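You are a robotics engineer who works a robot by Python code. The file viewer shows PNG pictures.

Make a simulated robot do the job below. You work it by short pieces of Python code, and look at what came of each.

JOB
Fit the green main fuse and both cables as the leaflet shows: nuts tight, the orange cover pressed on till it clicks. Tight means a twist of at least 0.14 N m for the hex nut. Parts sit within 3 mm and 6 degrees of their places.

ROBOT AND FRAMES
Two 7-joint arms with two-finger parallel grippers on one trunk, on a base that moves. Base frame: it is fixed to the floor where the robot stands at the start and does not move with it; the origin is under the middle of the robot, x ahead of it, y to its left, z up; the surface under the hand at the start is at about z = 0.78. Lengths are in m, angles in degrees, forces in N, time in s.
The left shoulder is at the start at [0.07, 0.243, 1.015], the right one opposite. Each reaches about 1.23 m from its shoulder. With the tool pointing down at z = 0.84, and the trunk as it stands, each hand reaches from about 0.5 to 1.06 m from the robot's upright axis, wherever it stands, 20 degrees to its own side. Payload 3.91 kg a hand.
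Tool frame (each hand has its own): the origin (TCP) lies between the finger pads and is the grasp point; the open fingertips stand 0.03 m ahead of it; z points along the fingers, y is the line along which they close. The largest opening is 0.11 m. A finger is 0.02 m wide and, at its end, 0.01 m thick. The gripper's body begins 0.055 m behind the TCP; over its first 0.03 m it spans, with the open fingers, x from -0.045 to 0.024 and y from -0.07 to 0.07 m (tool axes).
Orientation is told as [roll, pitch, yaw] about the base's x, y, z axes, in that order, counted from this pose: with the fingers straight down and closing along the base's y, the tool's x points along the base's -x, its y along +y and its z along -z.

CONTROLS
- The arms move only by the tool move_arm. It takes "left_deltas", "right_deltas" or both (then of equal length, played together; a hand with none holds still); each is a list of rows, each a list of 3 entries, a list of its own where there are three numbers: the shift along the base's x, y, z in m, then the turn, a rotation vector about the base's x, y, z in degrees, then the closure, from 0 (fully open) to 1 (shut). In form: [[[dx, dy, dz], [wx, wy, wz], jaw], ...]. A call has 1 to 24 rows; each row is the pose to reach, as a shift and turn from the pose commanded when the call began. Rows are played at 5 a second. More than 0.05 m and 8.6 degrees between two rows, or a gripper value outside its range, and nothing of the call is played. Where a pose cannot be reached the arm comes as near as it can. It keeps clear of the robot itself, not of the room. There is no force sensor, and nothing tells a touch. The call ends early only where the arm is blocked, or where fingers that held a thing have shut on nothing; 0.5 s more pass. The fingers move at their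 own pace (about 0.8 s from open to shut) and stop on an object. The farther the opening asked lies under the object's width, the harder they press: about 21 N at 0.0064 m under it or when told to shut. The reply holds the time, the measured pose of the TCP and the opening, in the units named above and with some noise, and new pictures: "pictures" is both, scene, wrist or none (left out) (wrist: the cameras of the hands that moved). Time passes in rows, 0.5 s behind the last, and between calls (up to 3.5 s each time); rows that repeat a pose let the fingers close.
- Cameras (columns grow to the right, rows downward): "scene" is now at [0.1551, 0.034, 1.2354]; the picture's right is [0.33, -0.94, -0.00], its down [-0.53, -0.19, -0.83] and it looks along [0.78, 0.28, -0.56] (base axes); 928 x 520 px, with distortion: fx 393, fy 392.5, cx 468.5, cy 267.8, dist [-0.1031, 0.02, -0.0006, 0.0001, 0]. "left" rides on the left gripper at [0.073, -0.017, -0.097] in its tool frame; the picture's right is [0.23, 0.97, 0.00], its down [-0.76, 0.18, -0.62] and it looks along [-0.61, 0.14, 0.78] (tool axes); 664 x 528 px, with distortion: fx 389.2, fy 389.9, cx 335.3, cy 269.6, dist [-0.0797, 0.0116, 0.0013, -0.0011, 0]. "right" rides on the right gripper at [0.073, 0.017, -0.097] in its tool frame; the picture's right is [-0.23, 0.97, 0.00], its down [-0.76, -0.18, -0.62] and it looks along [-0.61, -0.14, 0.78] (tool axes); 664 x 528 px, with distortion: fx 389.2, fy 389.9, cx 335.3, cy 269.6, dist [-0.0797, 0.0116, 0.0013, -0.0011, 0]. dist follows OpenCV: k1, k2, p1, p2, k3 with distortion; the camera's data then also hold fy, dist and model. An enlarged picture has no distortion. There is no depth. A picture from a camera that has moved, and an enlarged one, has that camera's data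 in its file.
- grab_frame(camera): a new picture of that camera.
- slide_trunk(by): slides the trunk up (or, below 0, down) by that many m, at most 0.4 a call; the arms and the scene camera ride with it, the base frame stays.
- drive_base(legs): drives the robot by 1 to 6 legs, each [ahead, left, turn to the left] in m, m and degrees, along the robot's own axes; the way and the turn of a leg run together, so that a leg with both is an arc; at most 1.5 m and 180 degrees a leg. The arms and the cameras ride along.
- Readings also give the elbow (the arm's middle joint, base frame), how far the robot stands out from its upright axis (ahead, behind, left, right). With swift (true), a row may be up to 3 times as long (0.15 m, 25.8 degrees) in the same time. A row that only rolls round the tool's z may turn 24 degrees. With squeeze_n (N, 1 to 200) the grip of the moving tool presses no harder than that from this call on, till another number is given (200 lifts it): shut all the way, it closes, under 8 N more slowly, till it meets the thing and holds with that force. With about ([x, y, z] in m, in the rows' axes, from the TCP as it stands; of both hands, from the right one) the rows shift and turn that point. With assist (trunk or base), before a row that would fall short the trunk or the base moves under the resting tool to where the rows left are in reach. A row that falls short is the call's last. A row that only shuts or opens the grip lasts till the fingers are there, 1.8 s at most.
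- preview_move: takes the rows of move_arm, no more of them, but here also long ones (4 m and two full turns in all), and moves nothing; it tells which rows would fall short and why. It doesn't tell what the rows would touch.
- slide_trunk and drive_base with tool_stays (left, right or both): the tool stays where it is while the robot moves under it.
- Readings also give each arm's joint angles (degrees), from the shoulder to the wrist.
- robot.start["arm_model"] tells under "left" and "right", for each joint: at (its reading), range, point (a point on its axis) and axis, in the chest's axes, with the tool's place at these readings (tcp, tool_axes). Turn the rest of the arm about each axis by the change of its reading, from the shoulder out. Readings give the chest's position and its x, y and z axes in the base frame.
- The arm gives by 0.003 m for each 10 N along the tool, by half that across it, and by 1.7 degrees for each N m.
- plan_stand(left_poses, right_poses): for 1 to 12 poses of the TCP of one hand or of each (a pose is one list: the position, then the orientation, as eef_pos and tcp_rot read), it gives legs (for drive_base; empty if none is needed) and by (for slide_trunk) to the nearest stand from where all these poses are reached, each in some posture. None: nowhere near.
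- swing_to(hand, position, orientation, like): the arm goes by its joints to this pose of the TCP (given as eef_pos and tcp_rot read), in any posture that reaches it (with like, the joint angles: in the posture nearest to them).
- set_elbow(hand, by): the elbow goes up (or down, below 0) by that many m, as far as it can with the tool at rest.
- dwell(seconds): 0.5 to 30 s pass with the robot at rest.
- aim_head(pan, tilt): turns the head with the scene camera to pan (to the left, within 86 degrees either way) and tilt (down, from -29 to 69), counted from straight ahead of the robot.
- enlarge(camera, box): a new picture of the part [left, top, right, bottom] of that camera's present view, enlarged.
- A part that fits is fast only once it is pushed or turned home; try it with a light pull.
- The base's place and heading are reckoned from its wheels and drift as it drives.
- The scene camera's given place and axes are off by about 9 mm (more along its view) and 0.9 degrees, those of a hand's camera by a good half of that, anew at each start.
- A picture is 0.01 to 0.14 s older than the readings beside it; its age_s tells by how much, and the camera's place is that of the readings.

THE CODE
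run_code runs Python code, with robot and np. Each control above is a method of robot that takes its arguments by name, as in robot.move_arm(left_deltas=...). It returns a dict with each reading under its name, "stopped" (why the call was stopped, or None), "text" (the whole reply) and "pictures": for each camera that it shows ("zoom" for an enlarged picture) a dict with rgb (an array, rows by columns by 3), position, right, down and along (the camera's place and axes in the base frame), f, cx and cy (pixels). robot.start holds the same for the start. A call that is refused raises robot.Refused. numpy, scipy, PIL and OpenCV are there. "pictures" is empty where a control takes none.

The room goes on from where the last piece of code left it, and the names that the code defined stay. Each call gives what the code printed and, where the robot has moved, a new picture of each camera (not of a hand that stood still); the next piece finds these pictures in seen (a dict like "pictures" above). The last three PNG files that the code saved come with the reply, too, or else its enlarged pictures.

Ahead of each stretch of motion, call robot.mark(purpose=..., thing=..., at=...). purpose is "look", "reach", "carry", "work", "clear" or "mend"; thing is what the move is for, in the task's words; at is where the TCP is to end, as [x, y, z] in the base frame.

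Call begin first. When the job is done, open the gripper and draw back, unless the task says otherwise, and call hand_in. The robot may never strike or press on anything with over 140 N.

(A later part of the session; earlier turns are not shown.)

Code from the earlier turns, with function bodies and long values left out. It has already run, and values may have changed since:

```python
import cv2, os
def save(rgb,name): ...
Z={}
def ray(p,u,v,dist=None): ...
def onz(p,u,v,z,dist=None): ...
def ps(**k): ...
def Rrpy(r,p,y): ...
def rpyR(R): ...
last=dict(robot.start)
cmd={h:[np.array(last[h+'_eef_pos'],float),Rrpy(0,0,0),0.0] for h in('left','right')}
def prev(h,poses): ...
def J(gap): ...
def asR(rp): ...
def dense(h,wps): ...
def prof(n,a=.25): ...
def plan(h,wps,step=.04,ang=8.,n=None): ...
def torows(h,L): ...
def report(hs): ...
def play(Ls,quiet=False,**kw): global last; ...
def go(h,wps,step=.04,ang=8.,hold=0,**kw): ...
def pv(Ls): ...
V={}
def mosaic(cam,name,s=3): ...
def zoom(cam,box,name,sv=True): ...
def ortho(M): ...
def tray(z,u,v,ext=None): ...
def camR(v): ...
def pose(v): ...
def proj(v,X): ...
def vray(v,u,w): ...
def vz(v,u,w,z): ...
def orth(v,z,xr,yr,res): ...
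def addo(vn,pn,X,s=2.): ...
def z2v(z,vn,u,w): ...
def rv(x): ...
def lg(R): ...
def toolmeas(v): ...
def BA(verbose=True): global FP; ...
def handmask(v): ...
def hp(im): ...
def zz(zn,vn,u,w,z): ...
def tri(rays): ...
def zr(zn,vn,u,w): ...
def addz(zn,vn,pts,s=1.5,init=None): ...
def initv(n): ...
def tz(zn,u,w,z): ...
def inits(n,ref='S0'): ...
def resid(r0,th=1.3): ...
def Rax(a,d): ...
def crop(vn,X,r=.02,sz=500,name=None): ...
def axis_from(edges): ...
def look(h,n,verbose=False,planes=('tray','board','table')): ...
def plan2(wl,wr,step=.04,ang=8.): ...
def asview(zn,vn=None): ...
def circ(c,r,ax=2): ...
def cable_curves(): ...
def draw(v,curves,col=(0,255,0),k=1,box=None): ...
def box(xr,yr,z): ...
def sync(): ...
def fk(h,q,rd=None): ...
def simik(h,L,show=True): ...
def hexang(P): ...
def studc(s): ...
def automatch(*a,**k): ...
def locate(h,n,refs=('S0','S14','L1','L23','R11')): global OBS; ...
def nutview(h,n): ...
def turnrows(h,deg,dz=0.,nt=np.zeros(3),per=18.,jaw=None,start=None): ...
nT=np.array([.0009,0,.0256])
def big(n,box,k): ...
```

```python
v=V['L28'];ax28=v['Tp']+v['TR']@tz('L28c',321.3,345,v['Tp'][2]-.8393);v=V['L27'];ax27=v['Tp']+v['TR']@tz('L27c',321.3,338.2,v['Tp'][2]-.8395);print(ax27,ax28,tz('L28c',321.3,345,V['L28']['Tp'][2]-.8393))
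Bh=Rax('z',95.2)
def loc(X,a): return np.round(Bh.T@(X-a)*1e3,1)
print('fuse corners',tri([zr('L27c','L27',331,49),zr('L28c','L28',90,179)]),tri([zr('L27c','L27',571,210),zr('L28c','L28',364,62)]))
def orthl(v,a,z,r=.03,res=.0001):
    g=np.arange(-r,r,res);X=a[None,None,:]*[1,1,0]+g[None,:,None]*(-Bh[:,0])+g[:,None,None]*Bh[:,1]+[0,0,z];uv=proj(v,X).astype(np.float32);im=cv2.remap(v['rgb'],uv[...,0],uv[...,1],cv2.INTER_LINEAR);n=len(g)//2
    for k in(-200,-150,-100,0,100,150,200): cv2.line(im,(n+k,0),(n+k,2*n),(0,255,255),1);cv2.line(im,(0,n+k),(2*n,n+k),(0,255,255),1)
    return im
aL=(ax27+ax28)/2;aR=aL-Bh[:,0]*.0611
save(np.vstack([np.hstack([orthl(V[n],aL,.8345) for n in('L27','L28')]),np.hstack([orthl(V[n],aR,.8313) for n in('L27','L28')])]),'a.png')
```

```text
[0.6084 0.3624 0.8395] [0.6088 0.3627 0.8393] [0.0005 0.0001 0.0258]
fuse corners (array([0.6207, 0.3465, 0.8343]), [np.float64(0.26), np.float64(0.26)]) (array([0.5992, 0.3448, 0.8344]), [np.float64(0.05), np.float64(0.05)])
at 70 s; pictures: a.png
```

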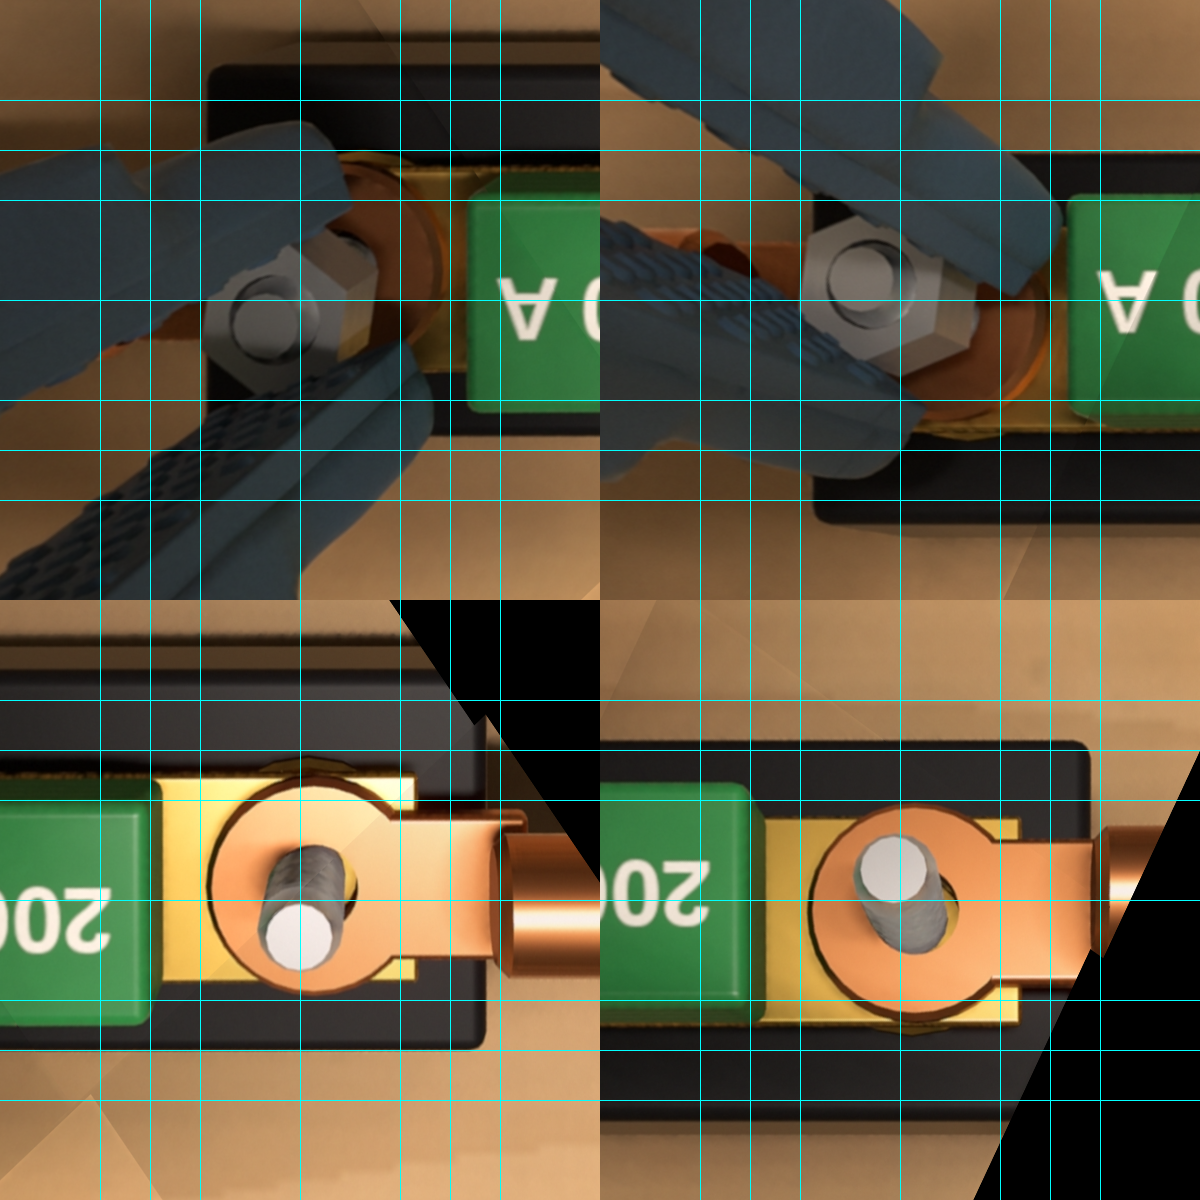

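```python
def strokerow(axc,yaw,z,jaw,e=.002):
    R=Rrpy(0,0,yaw);return (np.r_[axc,z]-R@[e,0,0],R,jaw)
def stroke(axc,z,yfrom,yhi,ylo,e=.002,pitch=.00125):
    op=J(.019);dz=pitch*(yhi-ylo)/360
    L=[strokerow(axc,yfrom,z,op,e)]+[strokerow(axc,yfrom+(yhi-yfrom)*s,z,op,e) for s in(.34,.72,1)]+[strokerow(axc,yhi,z,1.,e)]
    L+=[strokerow(axc,yhi+(ylo-yhi)*s,z-dz*s,1.,e) for s in(.36,.74,1)]
    return L,z-dz
axc=np.array([.6091,.3633]);zc=.8637
L,zc=stroke(axc,zc,57,117.8,63.8);L[0]=(cmd['left'][0].copy(),cmd['left'][1].copy(),J(.019))
L2,zc=stroke(axc,zc,63.8,124.6,63.8)
pv({'left':L+L2})
r=play({'left':L+L2[:4]},pictures='none')
nutview('left','L29')
```

```text
16 rows: every row is in reach
left t 74.0 pos [0.6078 0.3644 0.8619] rot [0.1, -0.3, 124.9] gap 0.0194 err mm [-0.2 -0.5 -1.6] deg [0.2 0.3 0.3] q [84.9, 78.5, -79.2, 121.8, 91.8, -95.6, 168.1] chest z 1.0161
L29 63 TCP [0.6076 0.3634 0.863 ] rpy [  0.1   -0.38 124.75] vs cmd [-0.4 -1.6 -0.5] [0.26 0.29 0.15]
at 74 s; pictures: scene, left, a.png
```

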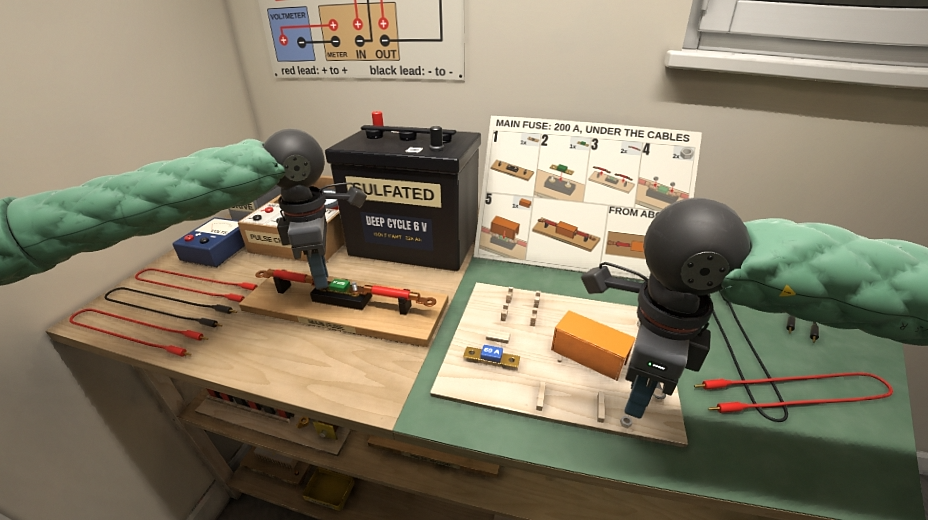

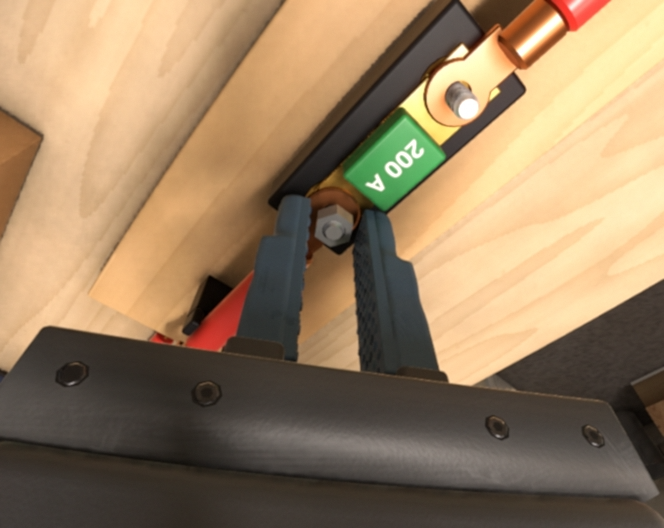

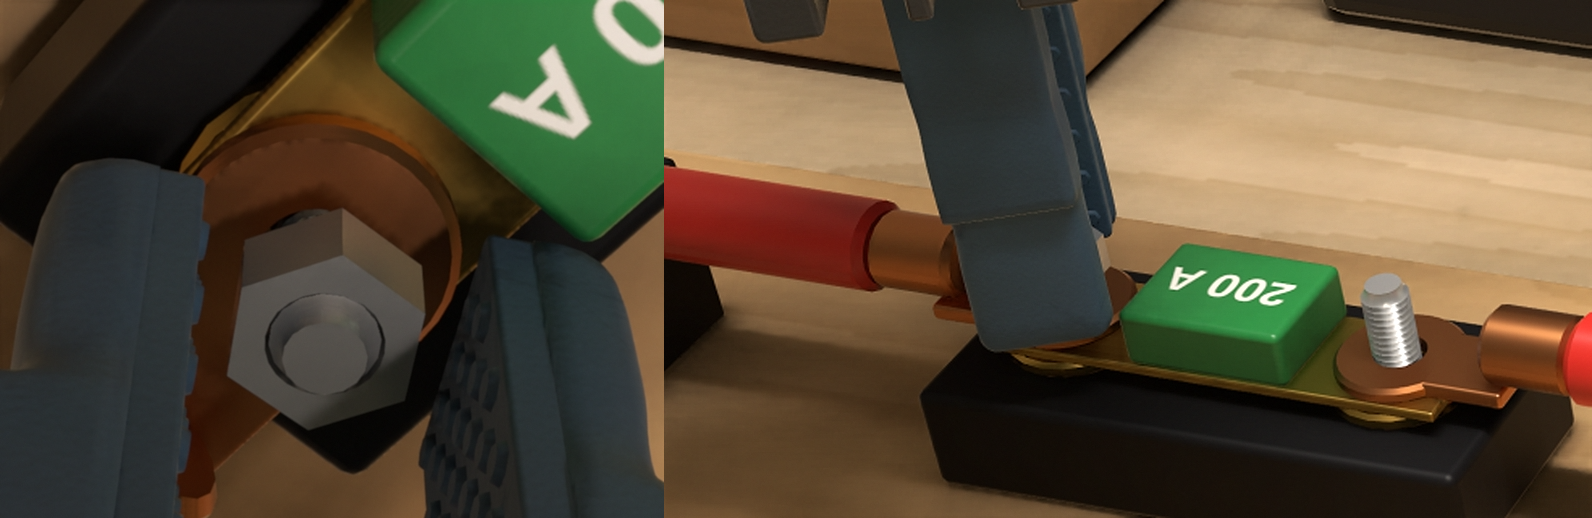

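```python
def cycle(axc,z,yhi,ylo,e=.002):
    L,z2=stroke(axc,z,ylo,yhi,ylo,e);L2,_=stroke(axc,z2,ylo,yhi,ylo,e);return L[4:]+L2[:4],z2
zc=.8646
for k in range(2):
    L=[]
    for i in range(3):
        a,zc=cycle(axc,zc,124.6,63.8);L+=a
    r=play({'left':L},pictures='none')
    if r['stopped']: break
nutview('left','L30');print(zc)
```

```text
left t 81.6 pos [0.6074 0.3642 0.8624] rot [0.2, -0.1, 124.7] gap 0.0195 err mm [-0.6 -0.7 -1.6] deg [-0.   0.2  0.1] q [86.1, 78.7, -80.5, 121.8, 92.1, -95.0, 167.6] chest z 1.0164
left t 89.5 pos [0.6083 0.3649 0.8629] rot [0.3, -0.1, 124.7] gap 0.0194 err mm [ 0.3 -0.  -0.4] deg [-0.1  0.3  0.1] q [85.5, 78.6, -79.8, 121.7, 92.1, -95.3, 167.8] chest z 1.0161
L30 65 TCP [0.6081 0.3647 0.8628] rpy [  0.37  -0.21 124.73] vs cmd [ 0.1 -0.3 -0.6] [-0.04  0.43  0.13]
0.8633333333333331
at 90 s; pictures: scene, a.png
```

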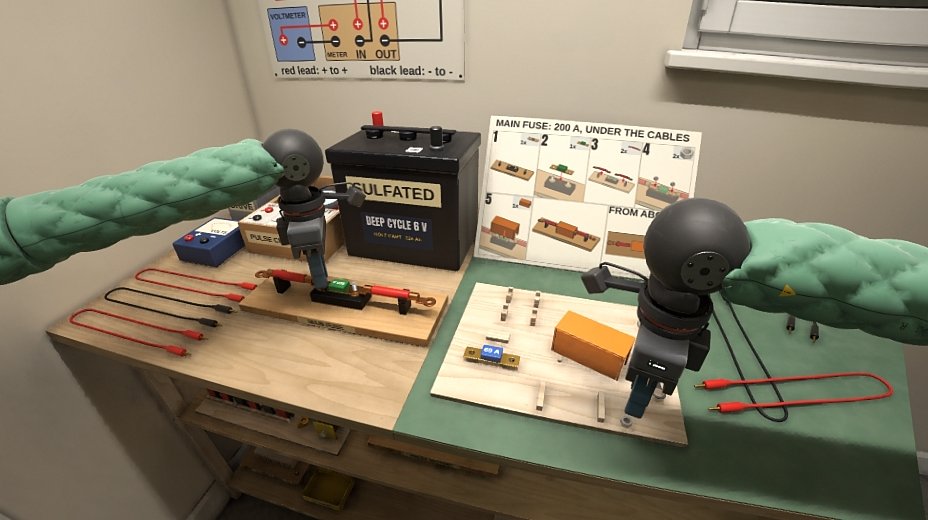

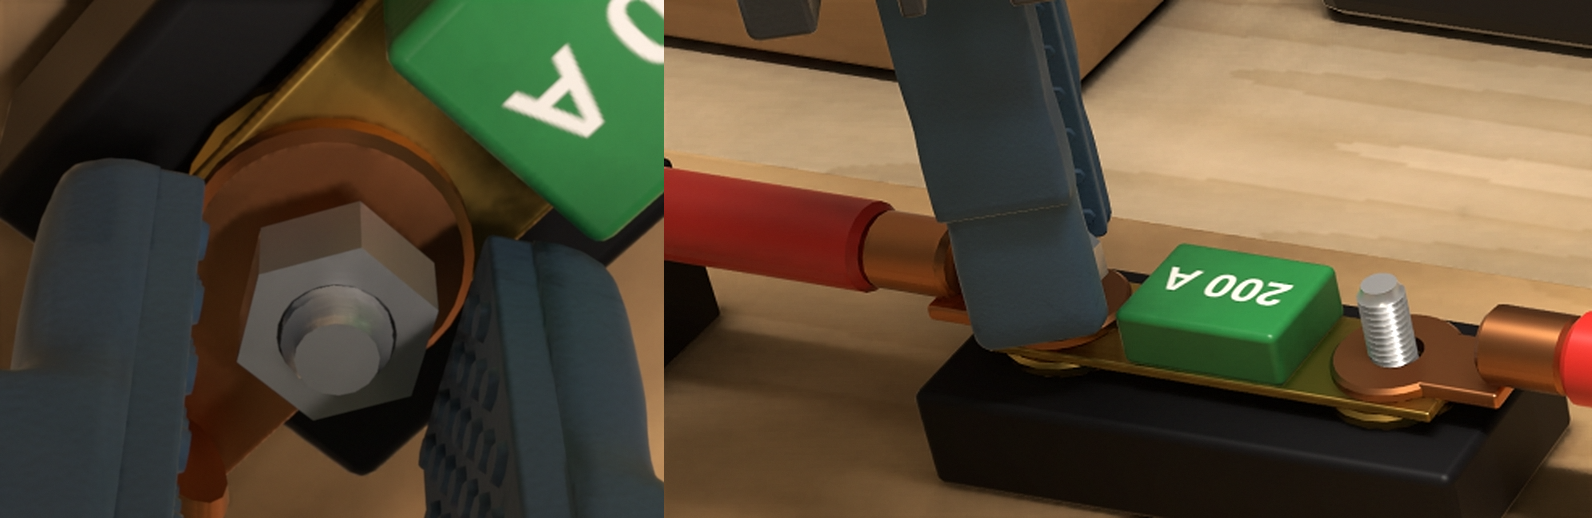

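```python
axc=np.array([.6089,.3632])
for k in range(4):
    L=[]
    for i in range(3):
        a,zc=cycle(axc,zc,124.6,63.8);L+=a
    if k==3: L=L[:-4]
    r=play({'left':L},pictures='none')
    if r['stopped']: break
nutview('left','L31');print(zc);save(big('L31s',[280,170,520,380],4),'b.png')
```

```text
left t 97.2 pos [0.6061 0.364  0.8608] rot [0.2, -0.1, 124.6] gap 0.0194 err mm [-1.7 -0.8 -1.9] deg [-0.   0.2  0. ] q [84.2, 78.6, -78.6, 121.9, 91.8, -95.4, 167.9] chest z 1.0164
left t 105.1 pos [0.6075 0.3655 0.8616] rot [0.1, 0.0, 124.9] gap 0.0195 err mm [-0.3  0.7 -0.5] deg [-0.1  0.1  0.3] q [86.0, 78.8, -80.4, 121.9, 92.0, -95.0, 167.9] chest z 1.0159
left t 112.8 pos [0.6073 0.3653 0.8622] rot [0.2, -0.1, 124.9] gap 0.0195 err mm [-0.5  0.5  0.8] deg [-0.   0.2  0.3] q [85.2, 78.7, -79.7, 121.7, 91.9, -95.2, 167.9] chest z 1.0153
left t 119.3 pos [0.6099 0.3652 0.8597] rot [0.2, -0.1, 63.9] gap 0.0124 err mm [ 0.1  0.2 -1.1] deg [0.2 0.1 0.1] q [84.2, 78.4, -78.7, 121.6, 91.5, -95.3, 106.8] chest z 1.0144
L31 58 TCP [0.6101 0.3646 0.8598] rpy [ 0.11 -0.12 63.75] vs cmd [ 0.3 -0.4 -1. ] [ 0.16  0.05 -0.05]
0.8607999999999991
at 119 s; pictures: scene, left, a.png, b.png
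```

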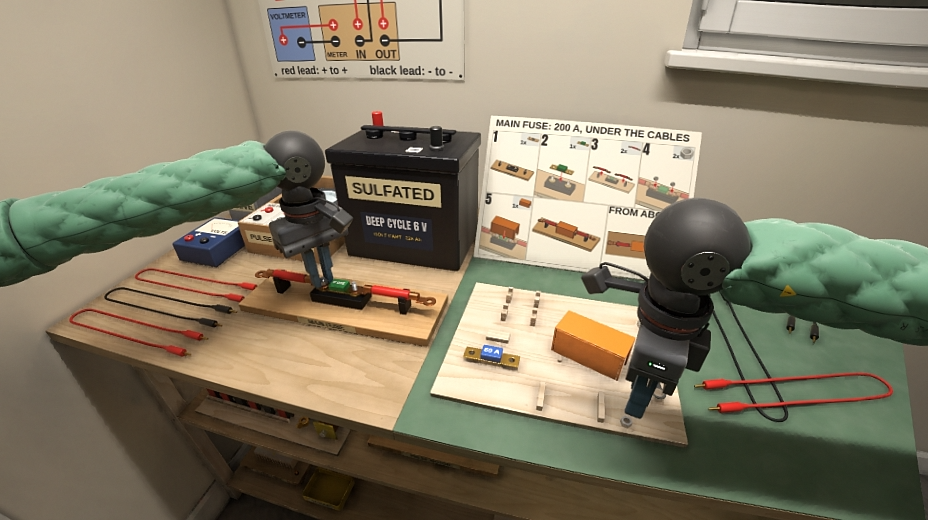

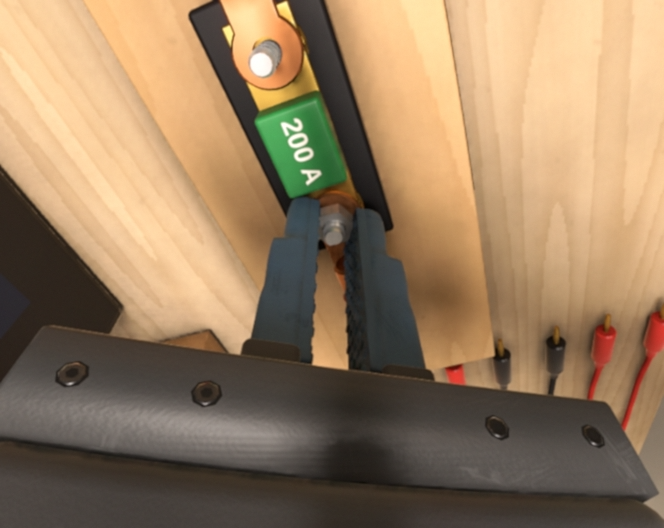

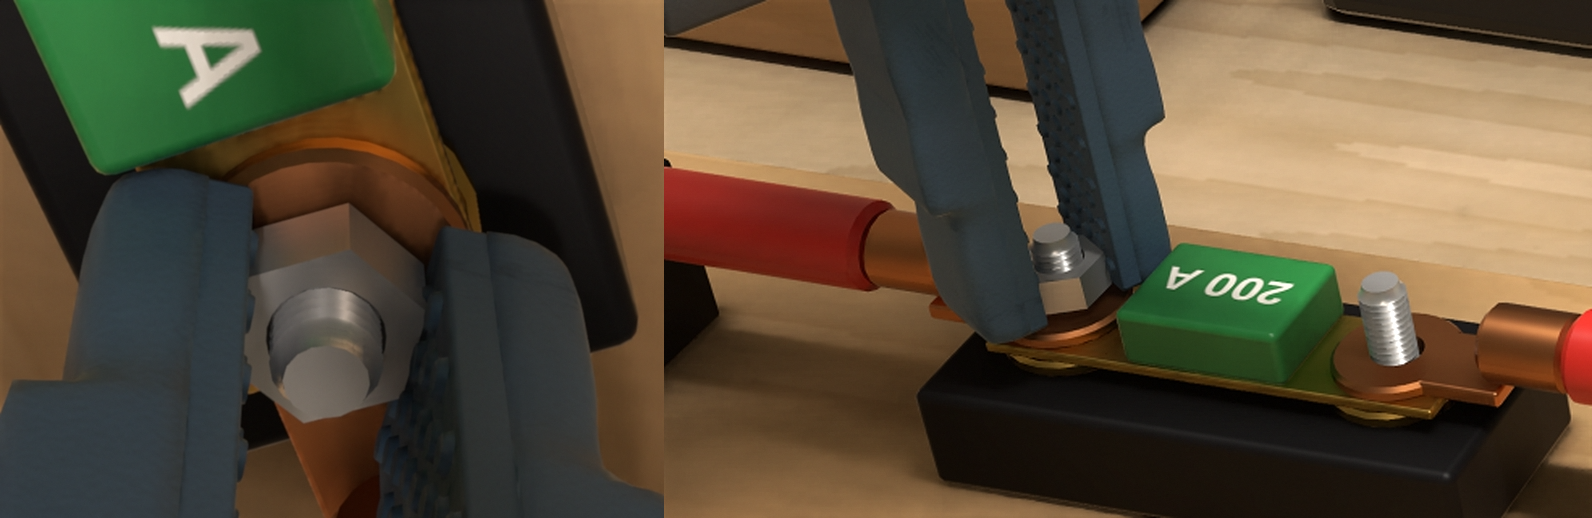

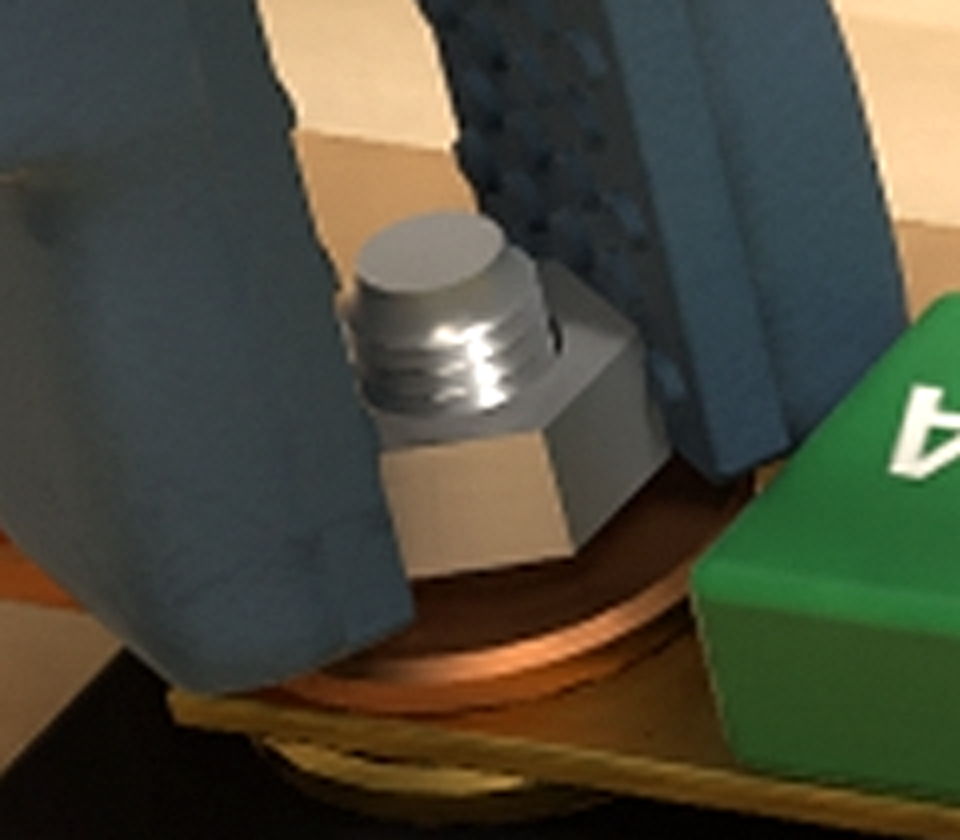

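```python
zc+=.0005
for k in range(2):
    L=[]
    for i in range(3):
        a,zc=stroke(axc,zc,63.8,124.6,63.8);L+=a
    r=play({'left':L},pictures='none')
    if r['stopped'] or last['left_finger_gap']>.0128: break
nutview('left','L32');print(zc);save(big('L32s',[280,170,520,380],4),'b.png')
```

```text
left t 127.3 pos [0.609  0.3658 0.8606] rot [0.0, -0.2, 63.8] gap 0.0124 err mm [-0.8  0.8 -0.1] deg [ 0.2 -0.1  0. ] q [85.8, 78.5, -80.3, 121.7, 91.5, -95.0, 106.7] chest z 1.0143
left t 136.0 pos [0.6079 0.3648 0.8596] rot [0.0, -0.1, 63.7] gap 0.0125 err mm [-1.9 -0.2 -0.4] deg [ 0.1 -0.  -0.1] q [84.3, 78.5, -78.9, 121.8, 91.5, -95.1, 106.8] chest z 1.0146
L32 70 TCP [0.6088 0.3637 0.86  ] rpy [-0.02 -0.13 63.61] vs cmd [-1.  -1.3 -0. ] [ 0.11 -0.08 -0.19]
0.8600333333333321
at 136 s; pictures: scene, a.png, b.png
```

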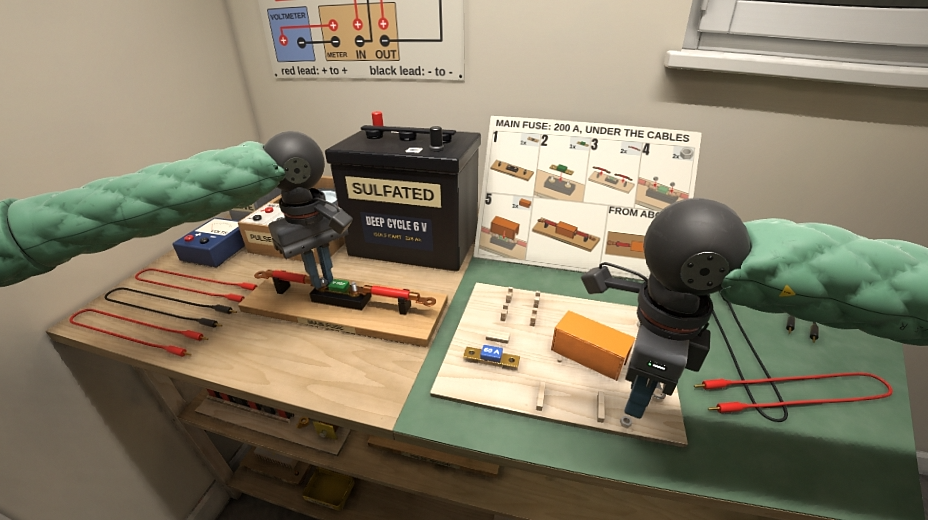

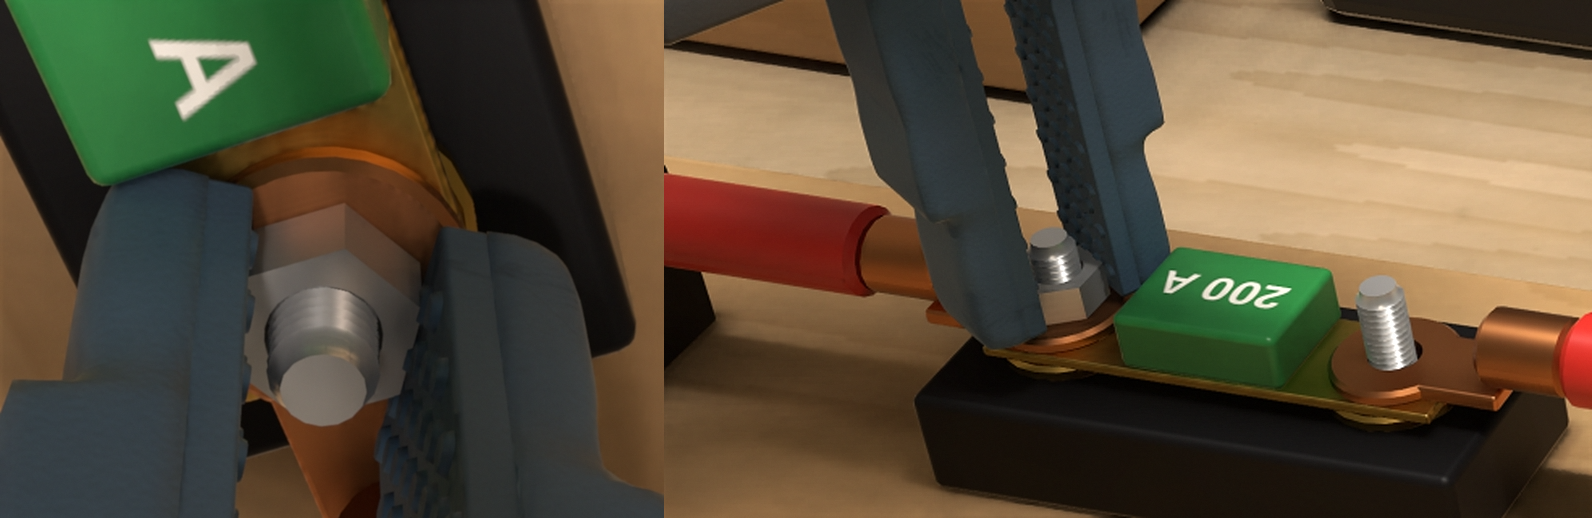

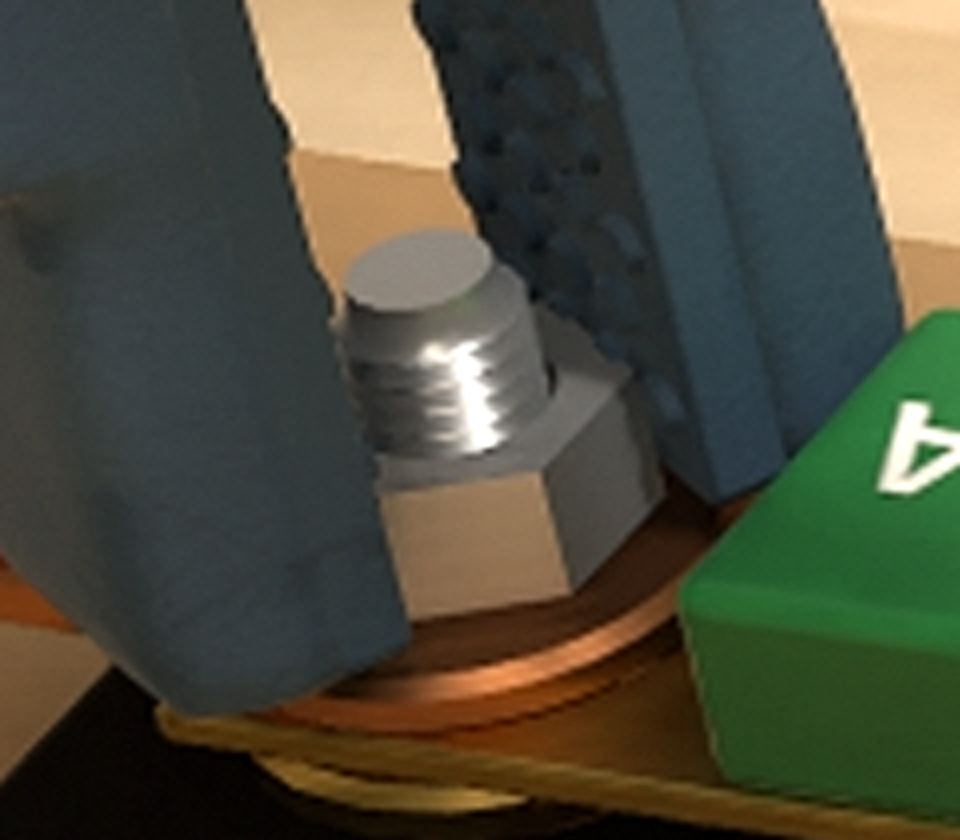

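```python
refz=zoom('scene',[380,280,500,375],'bref',False)
def gray(z): return cv2.cvtColor(np.ascontiguousarray(z['rgb']),cv2.COLOR_RGB2GRAY).astype(np.float32)
def boardshift():
    z=zoom('scene',[380,280,500,375],'bnow',False);a,b=gray(refz),gray(z);out=[]
    for X in([.563,.147,.795],[.567,.072,.7985]):
        u,v=proj(asview('bref'),X).astype(int);c=cv2.matchTemplate(b,a[v-35:v+35,u-35:u+35],cv2.TM_CCOEFF_NORMED);out.append(np.array(cv2.minMaxLoc(c)[3])-[u-35,v-35])
    return float(np.linalg.norm(out[0]-out[1]))
def finish(h,axc,zc,yhi,ylo,e,nmax,g0):
    ym=(yhi+ylo)/2
    for k in range(nmax):
        a,z2=stroke(axc,zc,ylo,yhi,ylo,e)
        for L in(a[:5]+[strokerow(axc,y,zc,1.,e) for y in((yhi+ym)/2,ym)],[strokerow(axc,y,z2,1.,e) for y in((ylo+ym)/2,ylo)]):
            r=play({h:L},pictures='none');b=boardshift();print(k,'board shift px',b)
            if r['stopped'] or last[h+'_finger_gap']>g0+.00035 or b>4: return zc,True
        zc=z2
    return zc,False
zc,done=finish('left',axc+[.0002,.0002],zc,124.6,63.8,.002,6,.0124)
nutview('left','L33');print(zc,done);save(big('L33s',[280,170,520,380],4),'b.png')
```

```text
left t 138.8 pos [0.6075 0.3646 0.8599] rot [0.1, 0.1, 93.8] gap 0.0124 err mm [-1.5 -0.8 -0.1] deg [-0.1  0.1 -0.4] q [85.7, 78.6, -80.4, 121.7, 91.9, -94.8, 137.0] chest z 1.0147
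0 board shift px 2.23606797749979
left t 139.8 pos [0.6082 0.3646 0.8598] rot [0.1, 0.3, 63.7] gap 0.0124 err mm [-1.8 -0.6 -0. ] deg [-0.2  0.2 -0.1] q [84.4, 78.4, -79.0, 121.5, 91.9, -95.1, 106.5] chest z 1.0147
0 board shift px 2.23606797749979
left t 142.6 pos [0.6077 0.3648 0.8601] rot [0.2, 0.2, 94.2] gap 0.0124 err mm [-1.3 -0.6  0.3] deg [-0.2  0.2 -0. ] q [86.0, 78.7, -80.8, 121.7, 92.0, -94.6, 137.1] chest z 1.0144
1 board shift px 3.605551275463989
left t 143.5 pos [0.6088 0.3642 0.8602] rot [0.0, 0.1, 63.6] gap 0.0124 err mm [-1.2 -1.   0.6] deg [-0.1  0.  -0.2] q [84.8, 78.5, -79.4, 121.7, 91.6, -94.9, 106.7] chest z 1.0143
1 board shift px 4.242640687119285
L33 59 TCP [0.6096 0.3642 0.8596] rpy [-0.06 -0.02 63.64] vs cmd [-0.4 -1.  -0.1] [-0.01 -0.07 -0.16]
0.8598222222222209 True
at 143 s; pictures: scene, a.png, b.png
```

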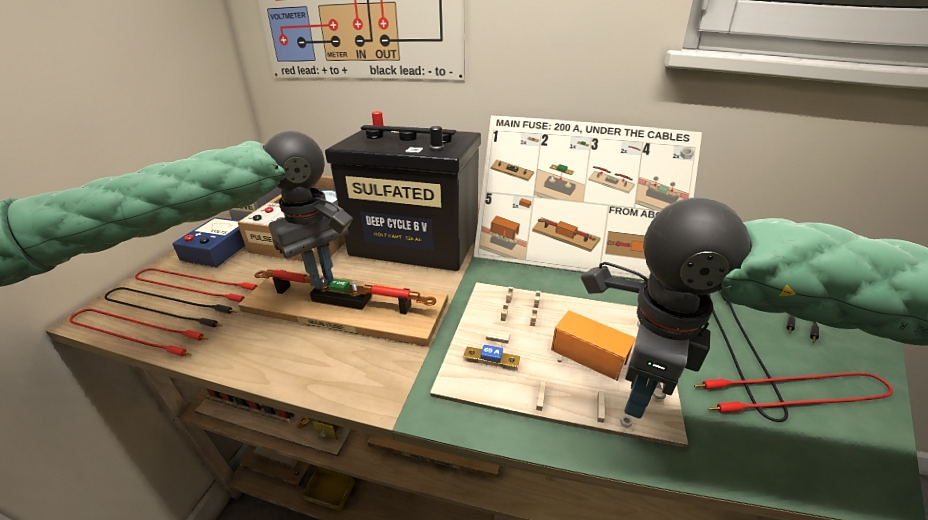

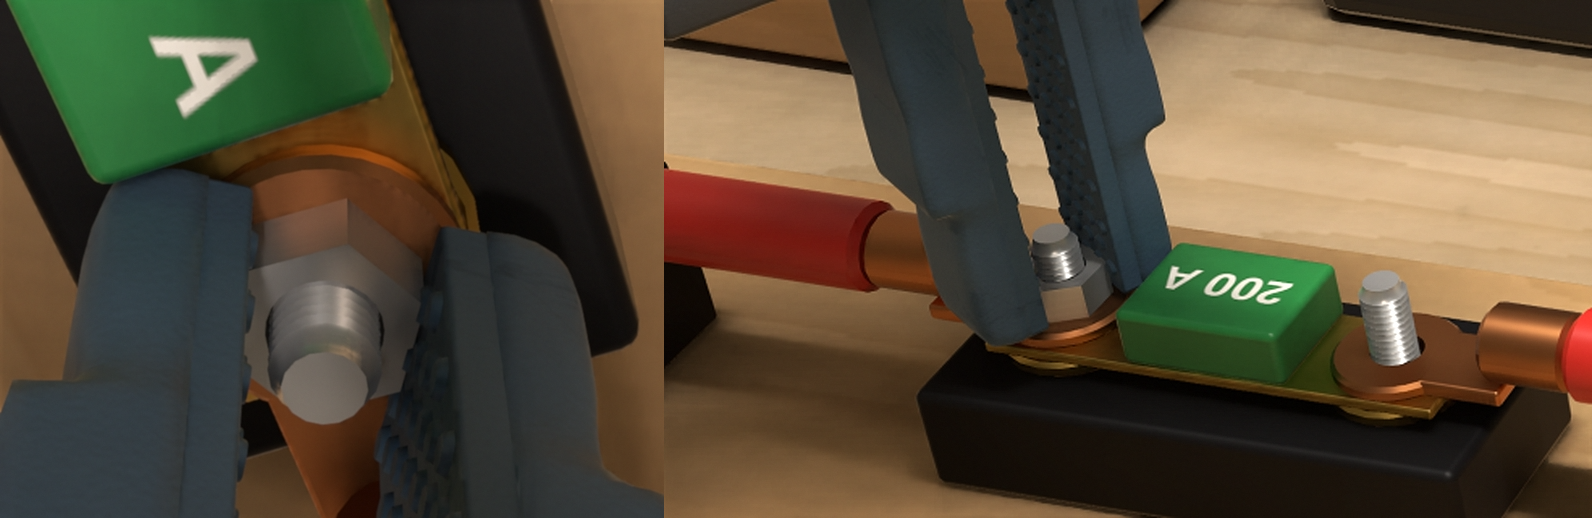

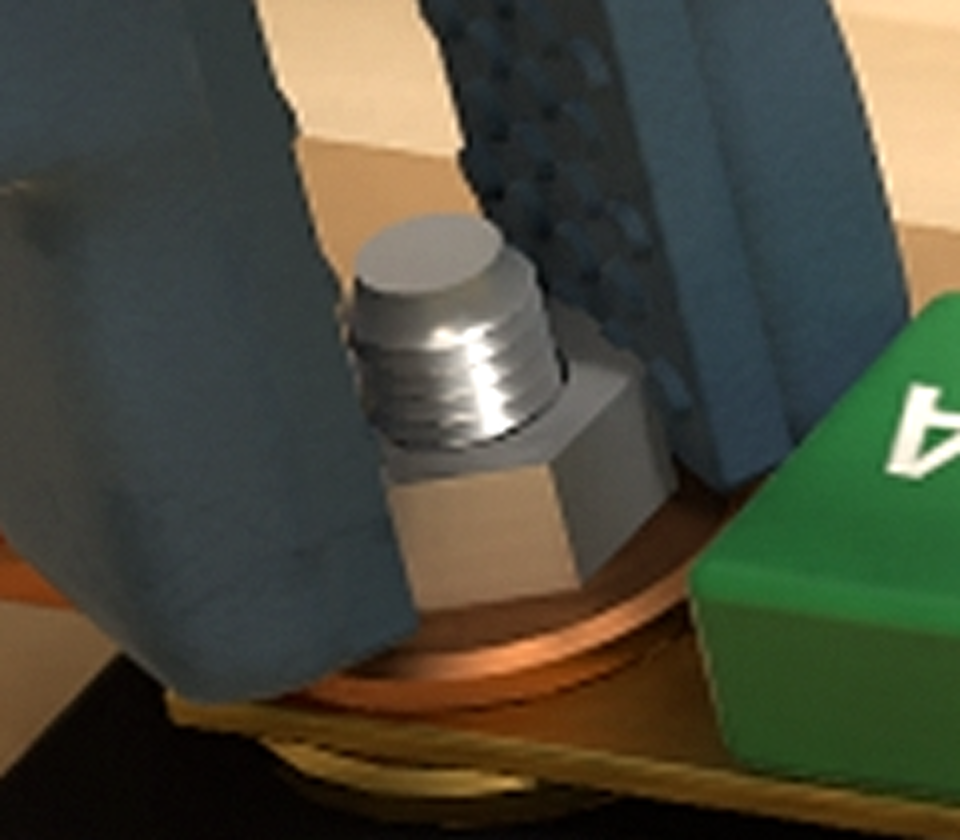

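```python
_bs=boardshift
def boardshift(): return _bs()/3
zc,done=finish('left',axc+[.0004,.0004],zc-.0003,124.6,63.8,.002,4,.0124)
nutview('left','L34');print(zc,done);save(big('L34s',[280,170,520,380],4),'b.png')
```

```text
left t 146.2 pos [0.6093 0.3651 0.8608] rot [0.2, 0.0, 94.2] gap 0.0124 err mm [ 0.1 -0.5  1.3] deg [-0.   0.2  0. ] q [85.2, 78.6, -79.9, 121.7, 91.7, -95.0, 137.2] chest z 1.0145
0 board shift px 1.6666666666666667
left t 147.0 pos [0.6086 0.365  0.8585] rot [0.0, -0.2, 63.6] gap 0.0124 err mm [-1.6 -0.4 -0.8] deg [ 0.2 -0.1 -0.2] q [83.9, 78.4, -78.5, 121.6, 91.3, -95.2, 106.6] chest z 1.0146
0 board shift px 1.6666666666666667
left t 150.1 pos [0.6088 0.3653 0.8596] rot [0.0, 0.0, 93.9] gap 0.0124 err mm [-0.4 -0.3  0.3] deg [ 0.   0.  -0.3] q [85.1, 78.6, -79.8, 121.7, 91.7, -94.9, 136.9] chest z 1.0141
1 board shift px 2.23606797749979
left t 151.0 pos [0.6097 0.3646 0.8594] rot [-0.3, 0.1, 63.5] gap 0.0124 err mm [-0.5 -0.8  0.3] deg [-0.2 -0.2 -0.3] q [85.7, 78.7, -80.4, 121.7, 91.6, -94.4, 106.5] chest z 1.0144
1 board shift px 2.23606797749979
left t 153.7 pos [0.6073 0.3659 0.859 ] rot [0.1, 0.0, 94.0] gap 0.0132 err mm [-1.9  0.3 -0.1] deg [-0.   0.1 -0.2] q [84.5, 78.6, -79.2, 121.6, 91.6, -95.0, 137.0] chest z 1.0161
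2 board shift px 2.23606797749979
L34 70 TCP [0.609  0.3649 0.8594] rpy [ 0.14 -0.03 94.03] vs cmd [-0.2 -0.7  0.3] [ 0.02  0.14 -0.17]
0.8590999999999986 True
at 154 s; pictures: scene, left, a.png, b.png
```

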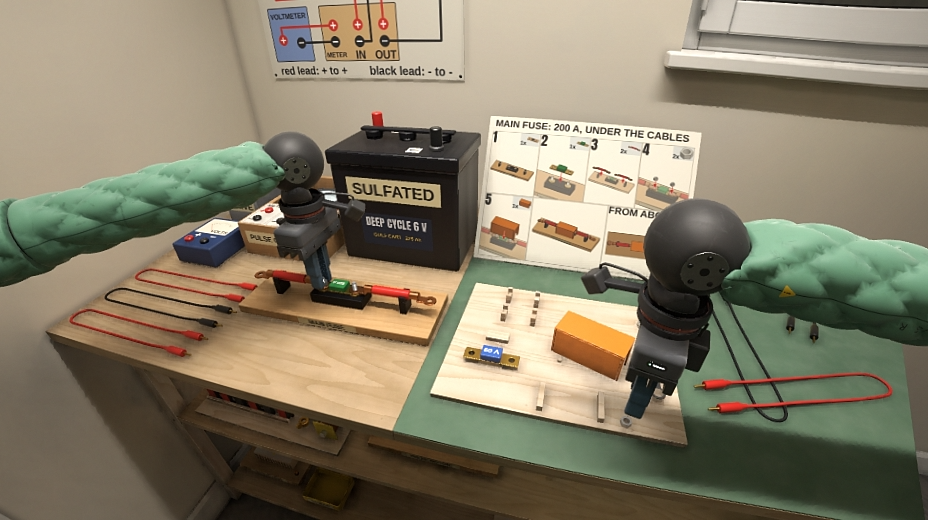

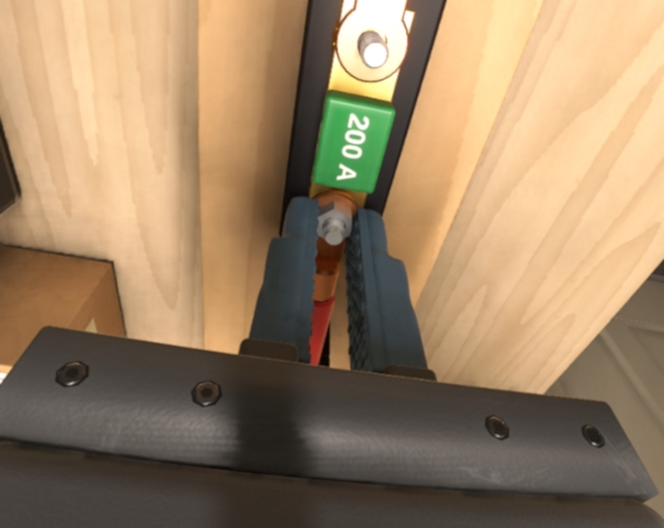

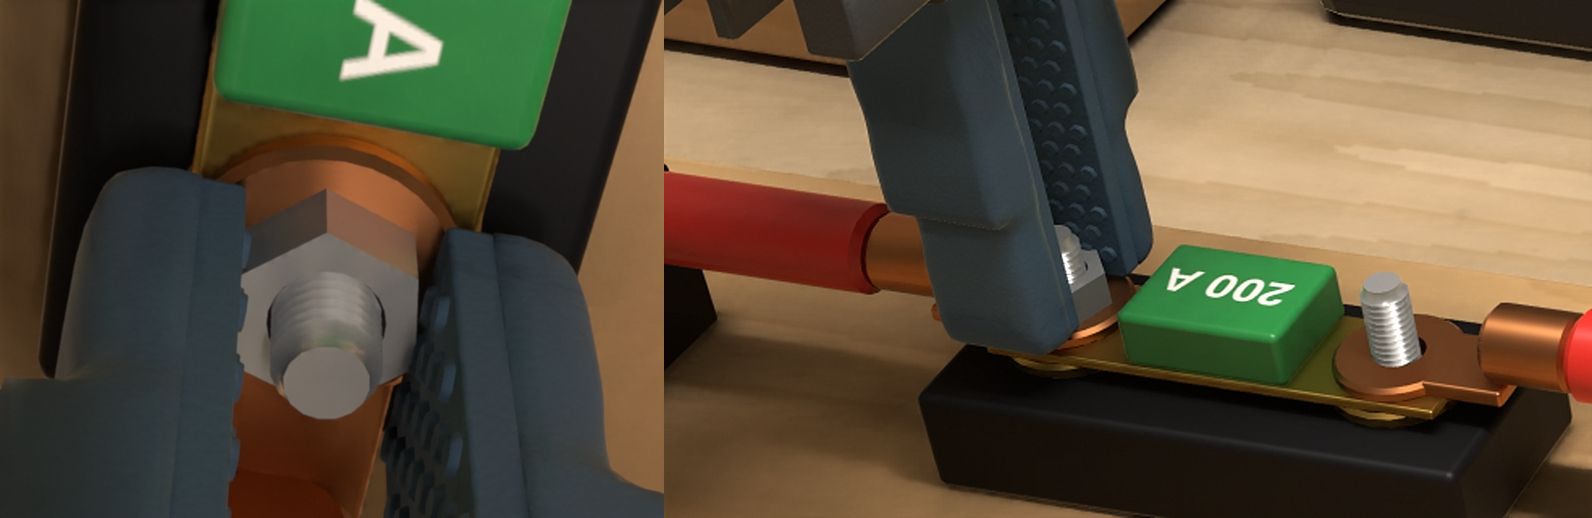

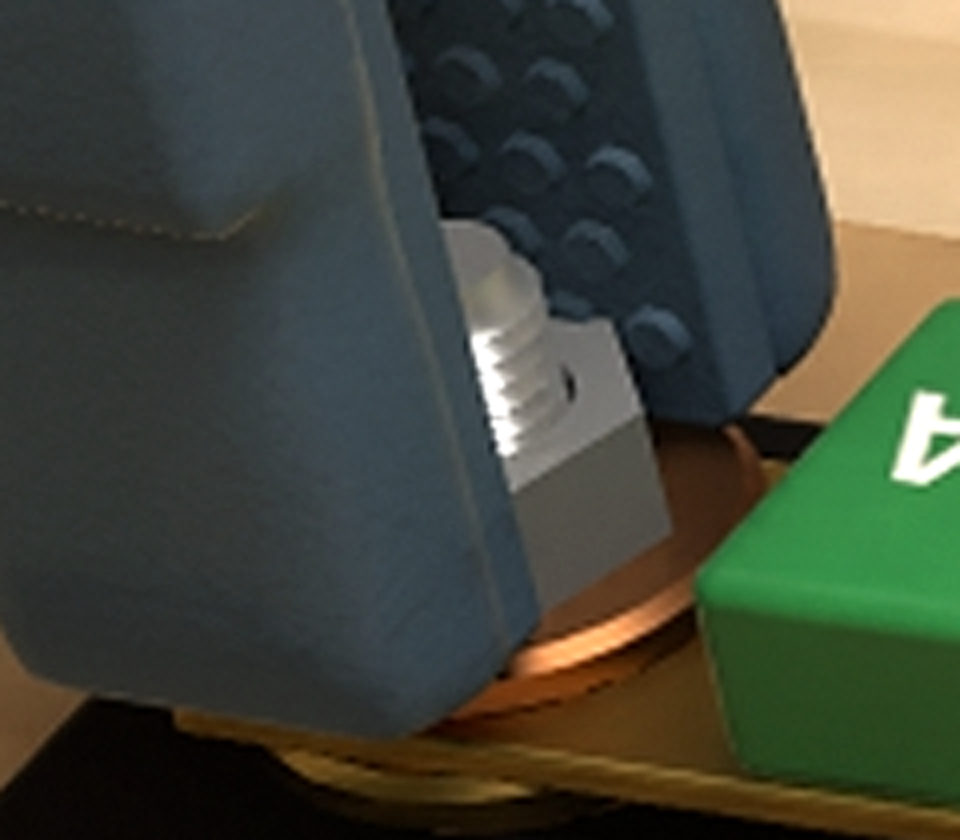

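```python
a_=axc+[.0004,.0004]
r=play({'left':[strokerow(a_,y,zc,1.) for y in(90,86)]},pictures='none')
nutview('left','L35')
mosaic('scene','S35');inits('S35')
save(np.vstack([orth(V[n],.80,(.50,.72),(.05,.58),.0004) for n in('S14','S35')]),'b.png')
```

```text
left t 154.5 pos [0.6075 0.3658 0.8589] rot [-0.2, 0.2, 86.0] gap 0.0137 err mm [-1.9  0.2 -0.2] deg [-0.2 -0.2  0. ] q [84.2, 78.6, -78.8, 121.7, 91.5, -94.9, 129.0] chest z 1.016
L35 75 TCP [0.6093 0.3648 0.8592] rpy [-0.09  0.02 86.05] vs cmd [-0.2 -0.8  0.1] [-0.03 -0.09  0.05]
at 154 s; pictures: scene, left, a.png, b.png
```

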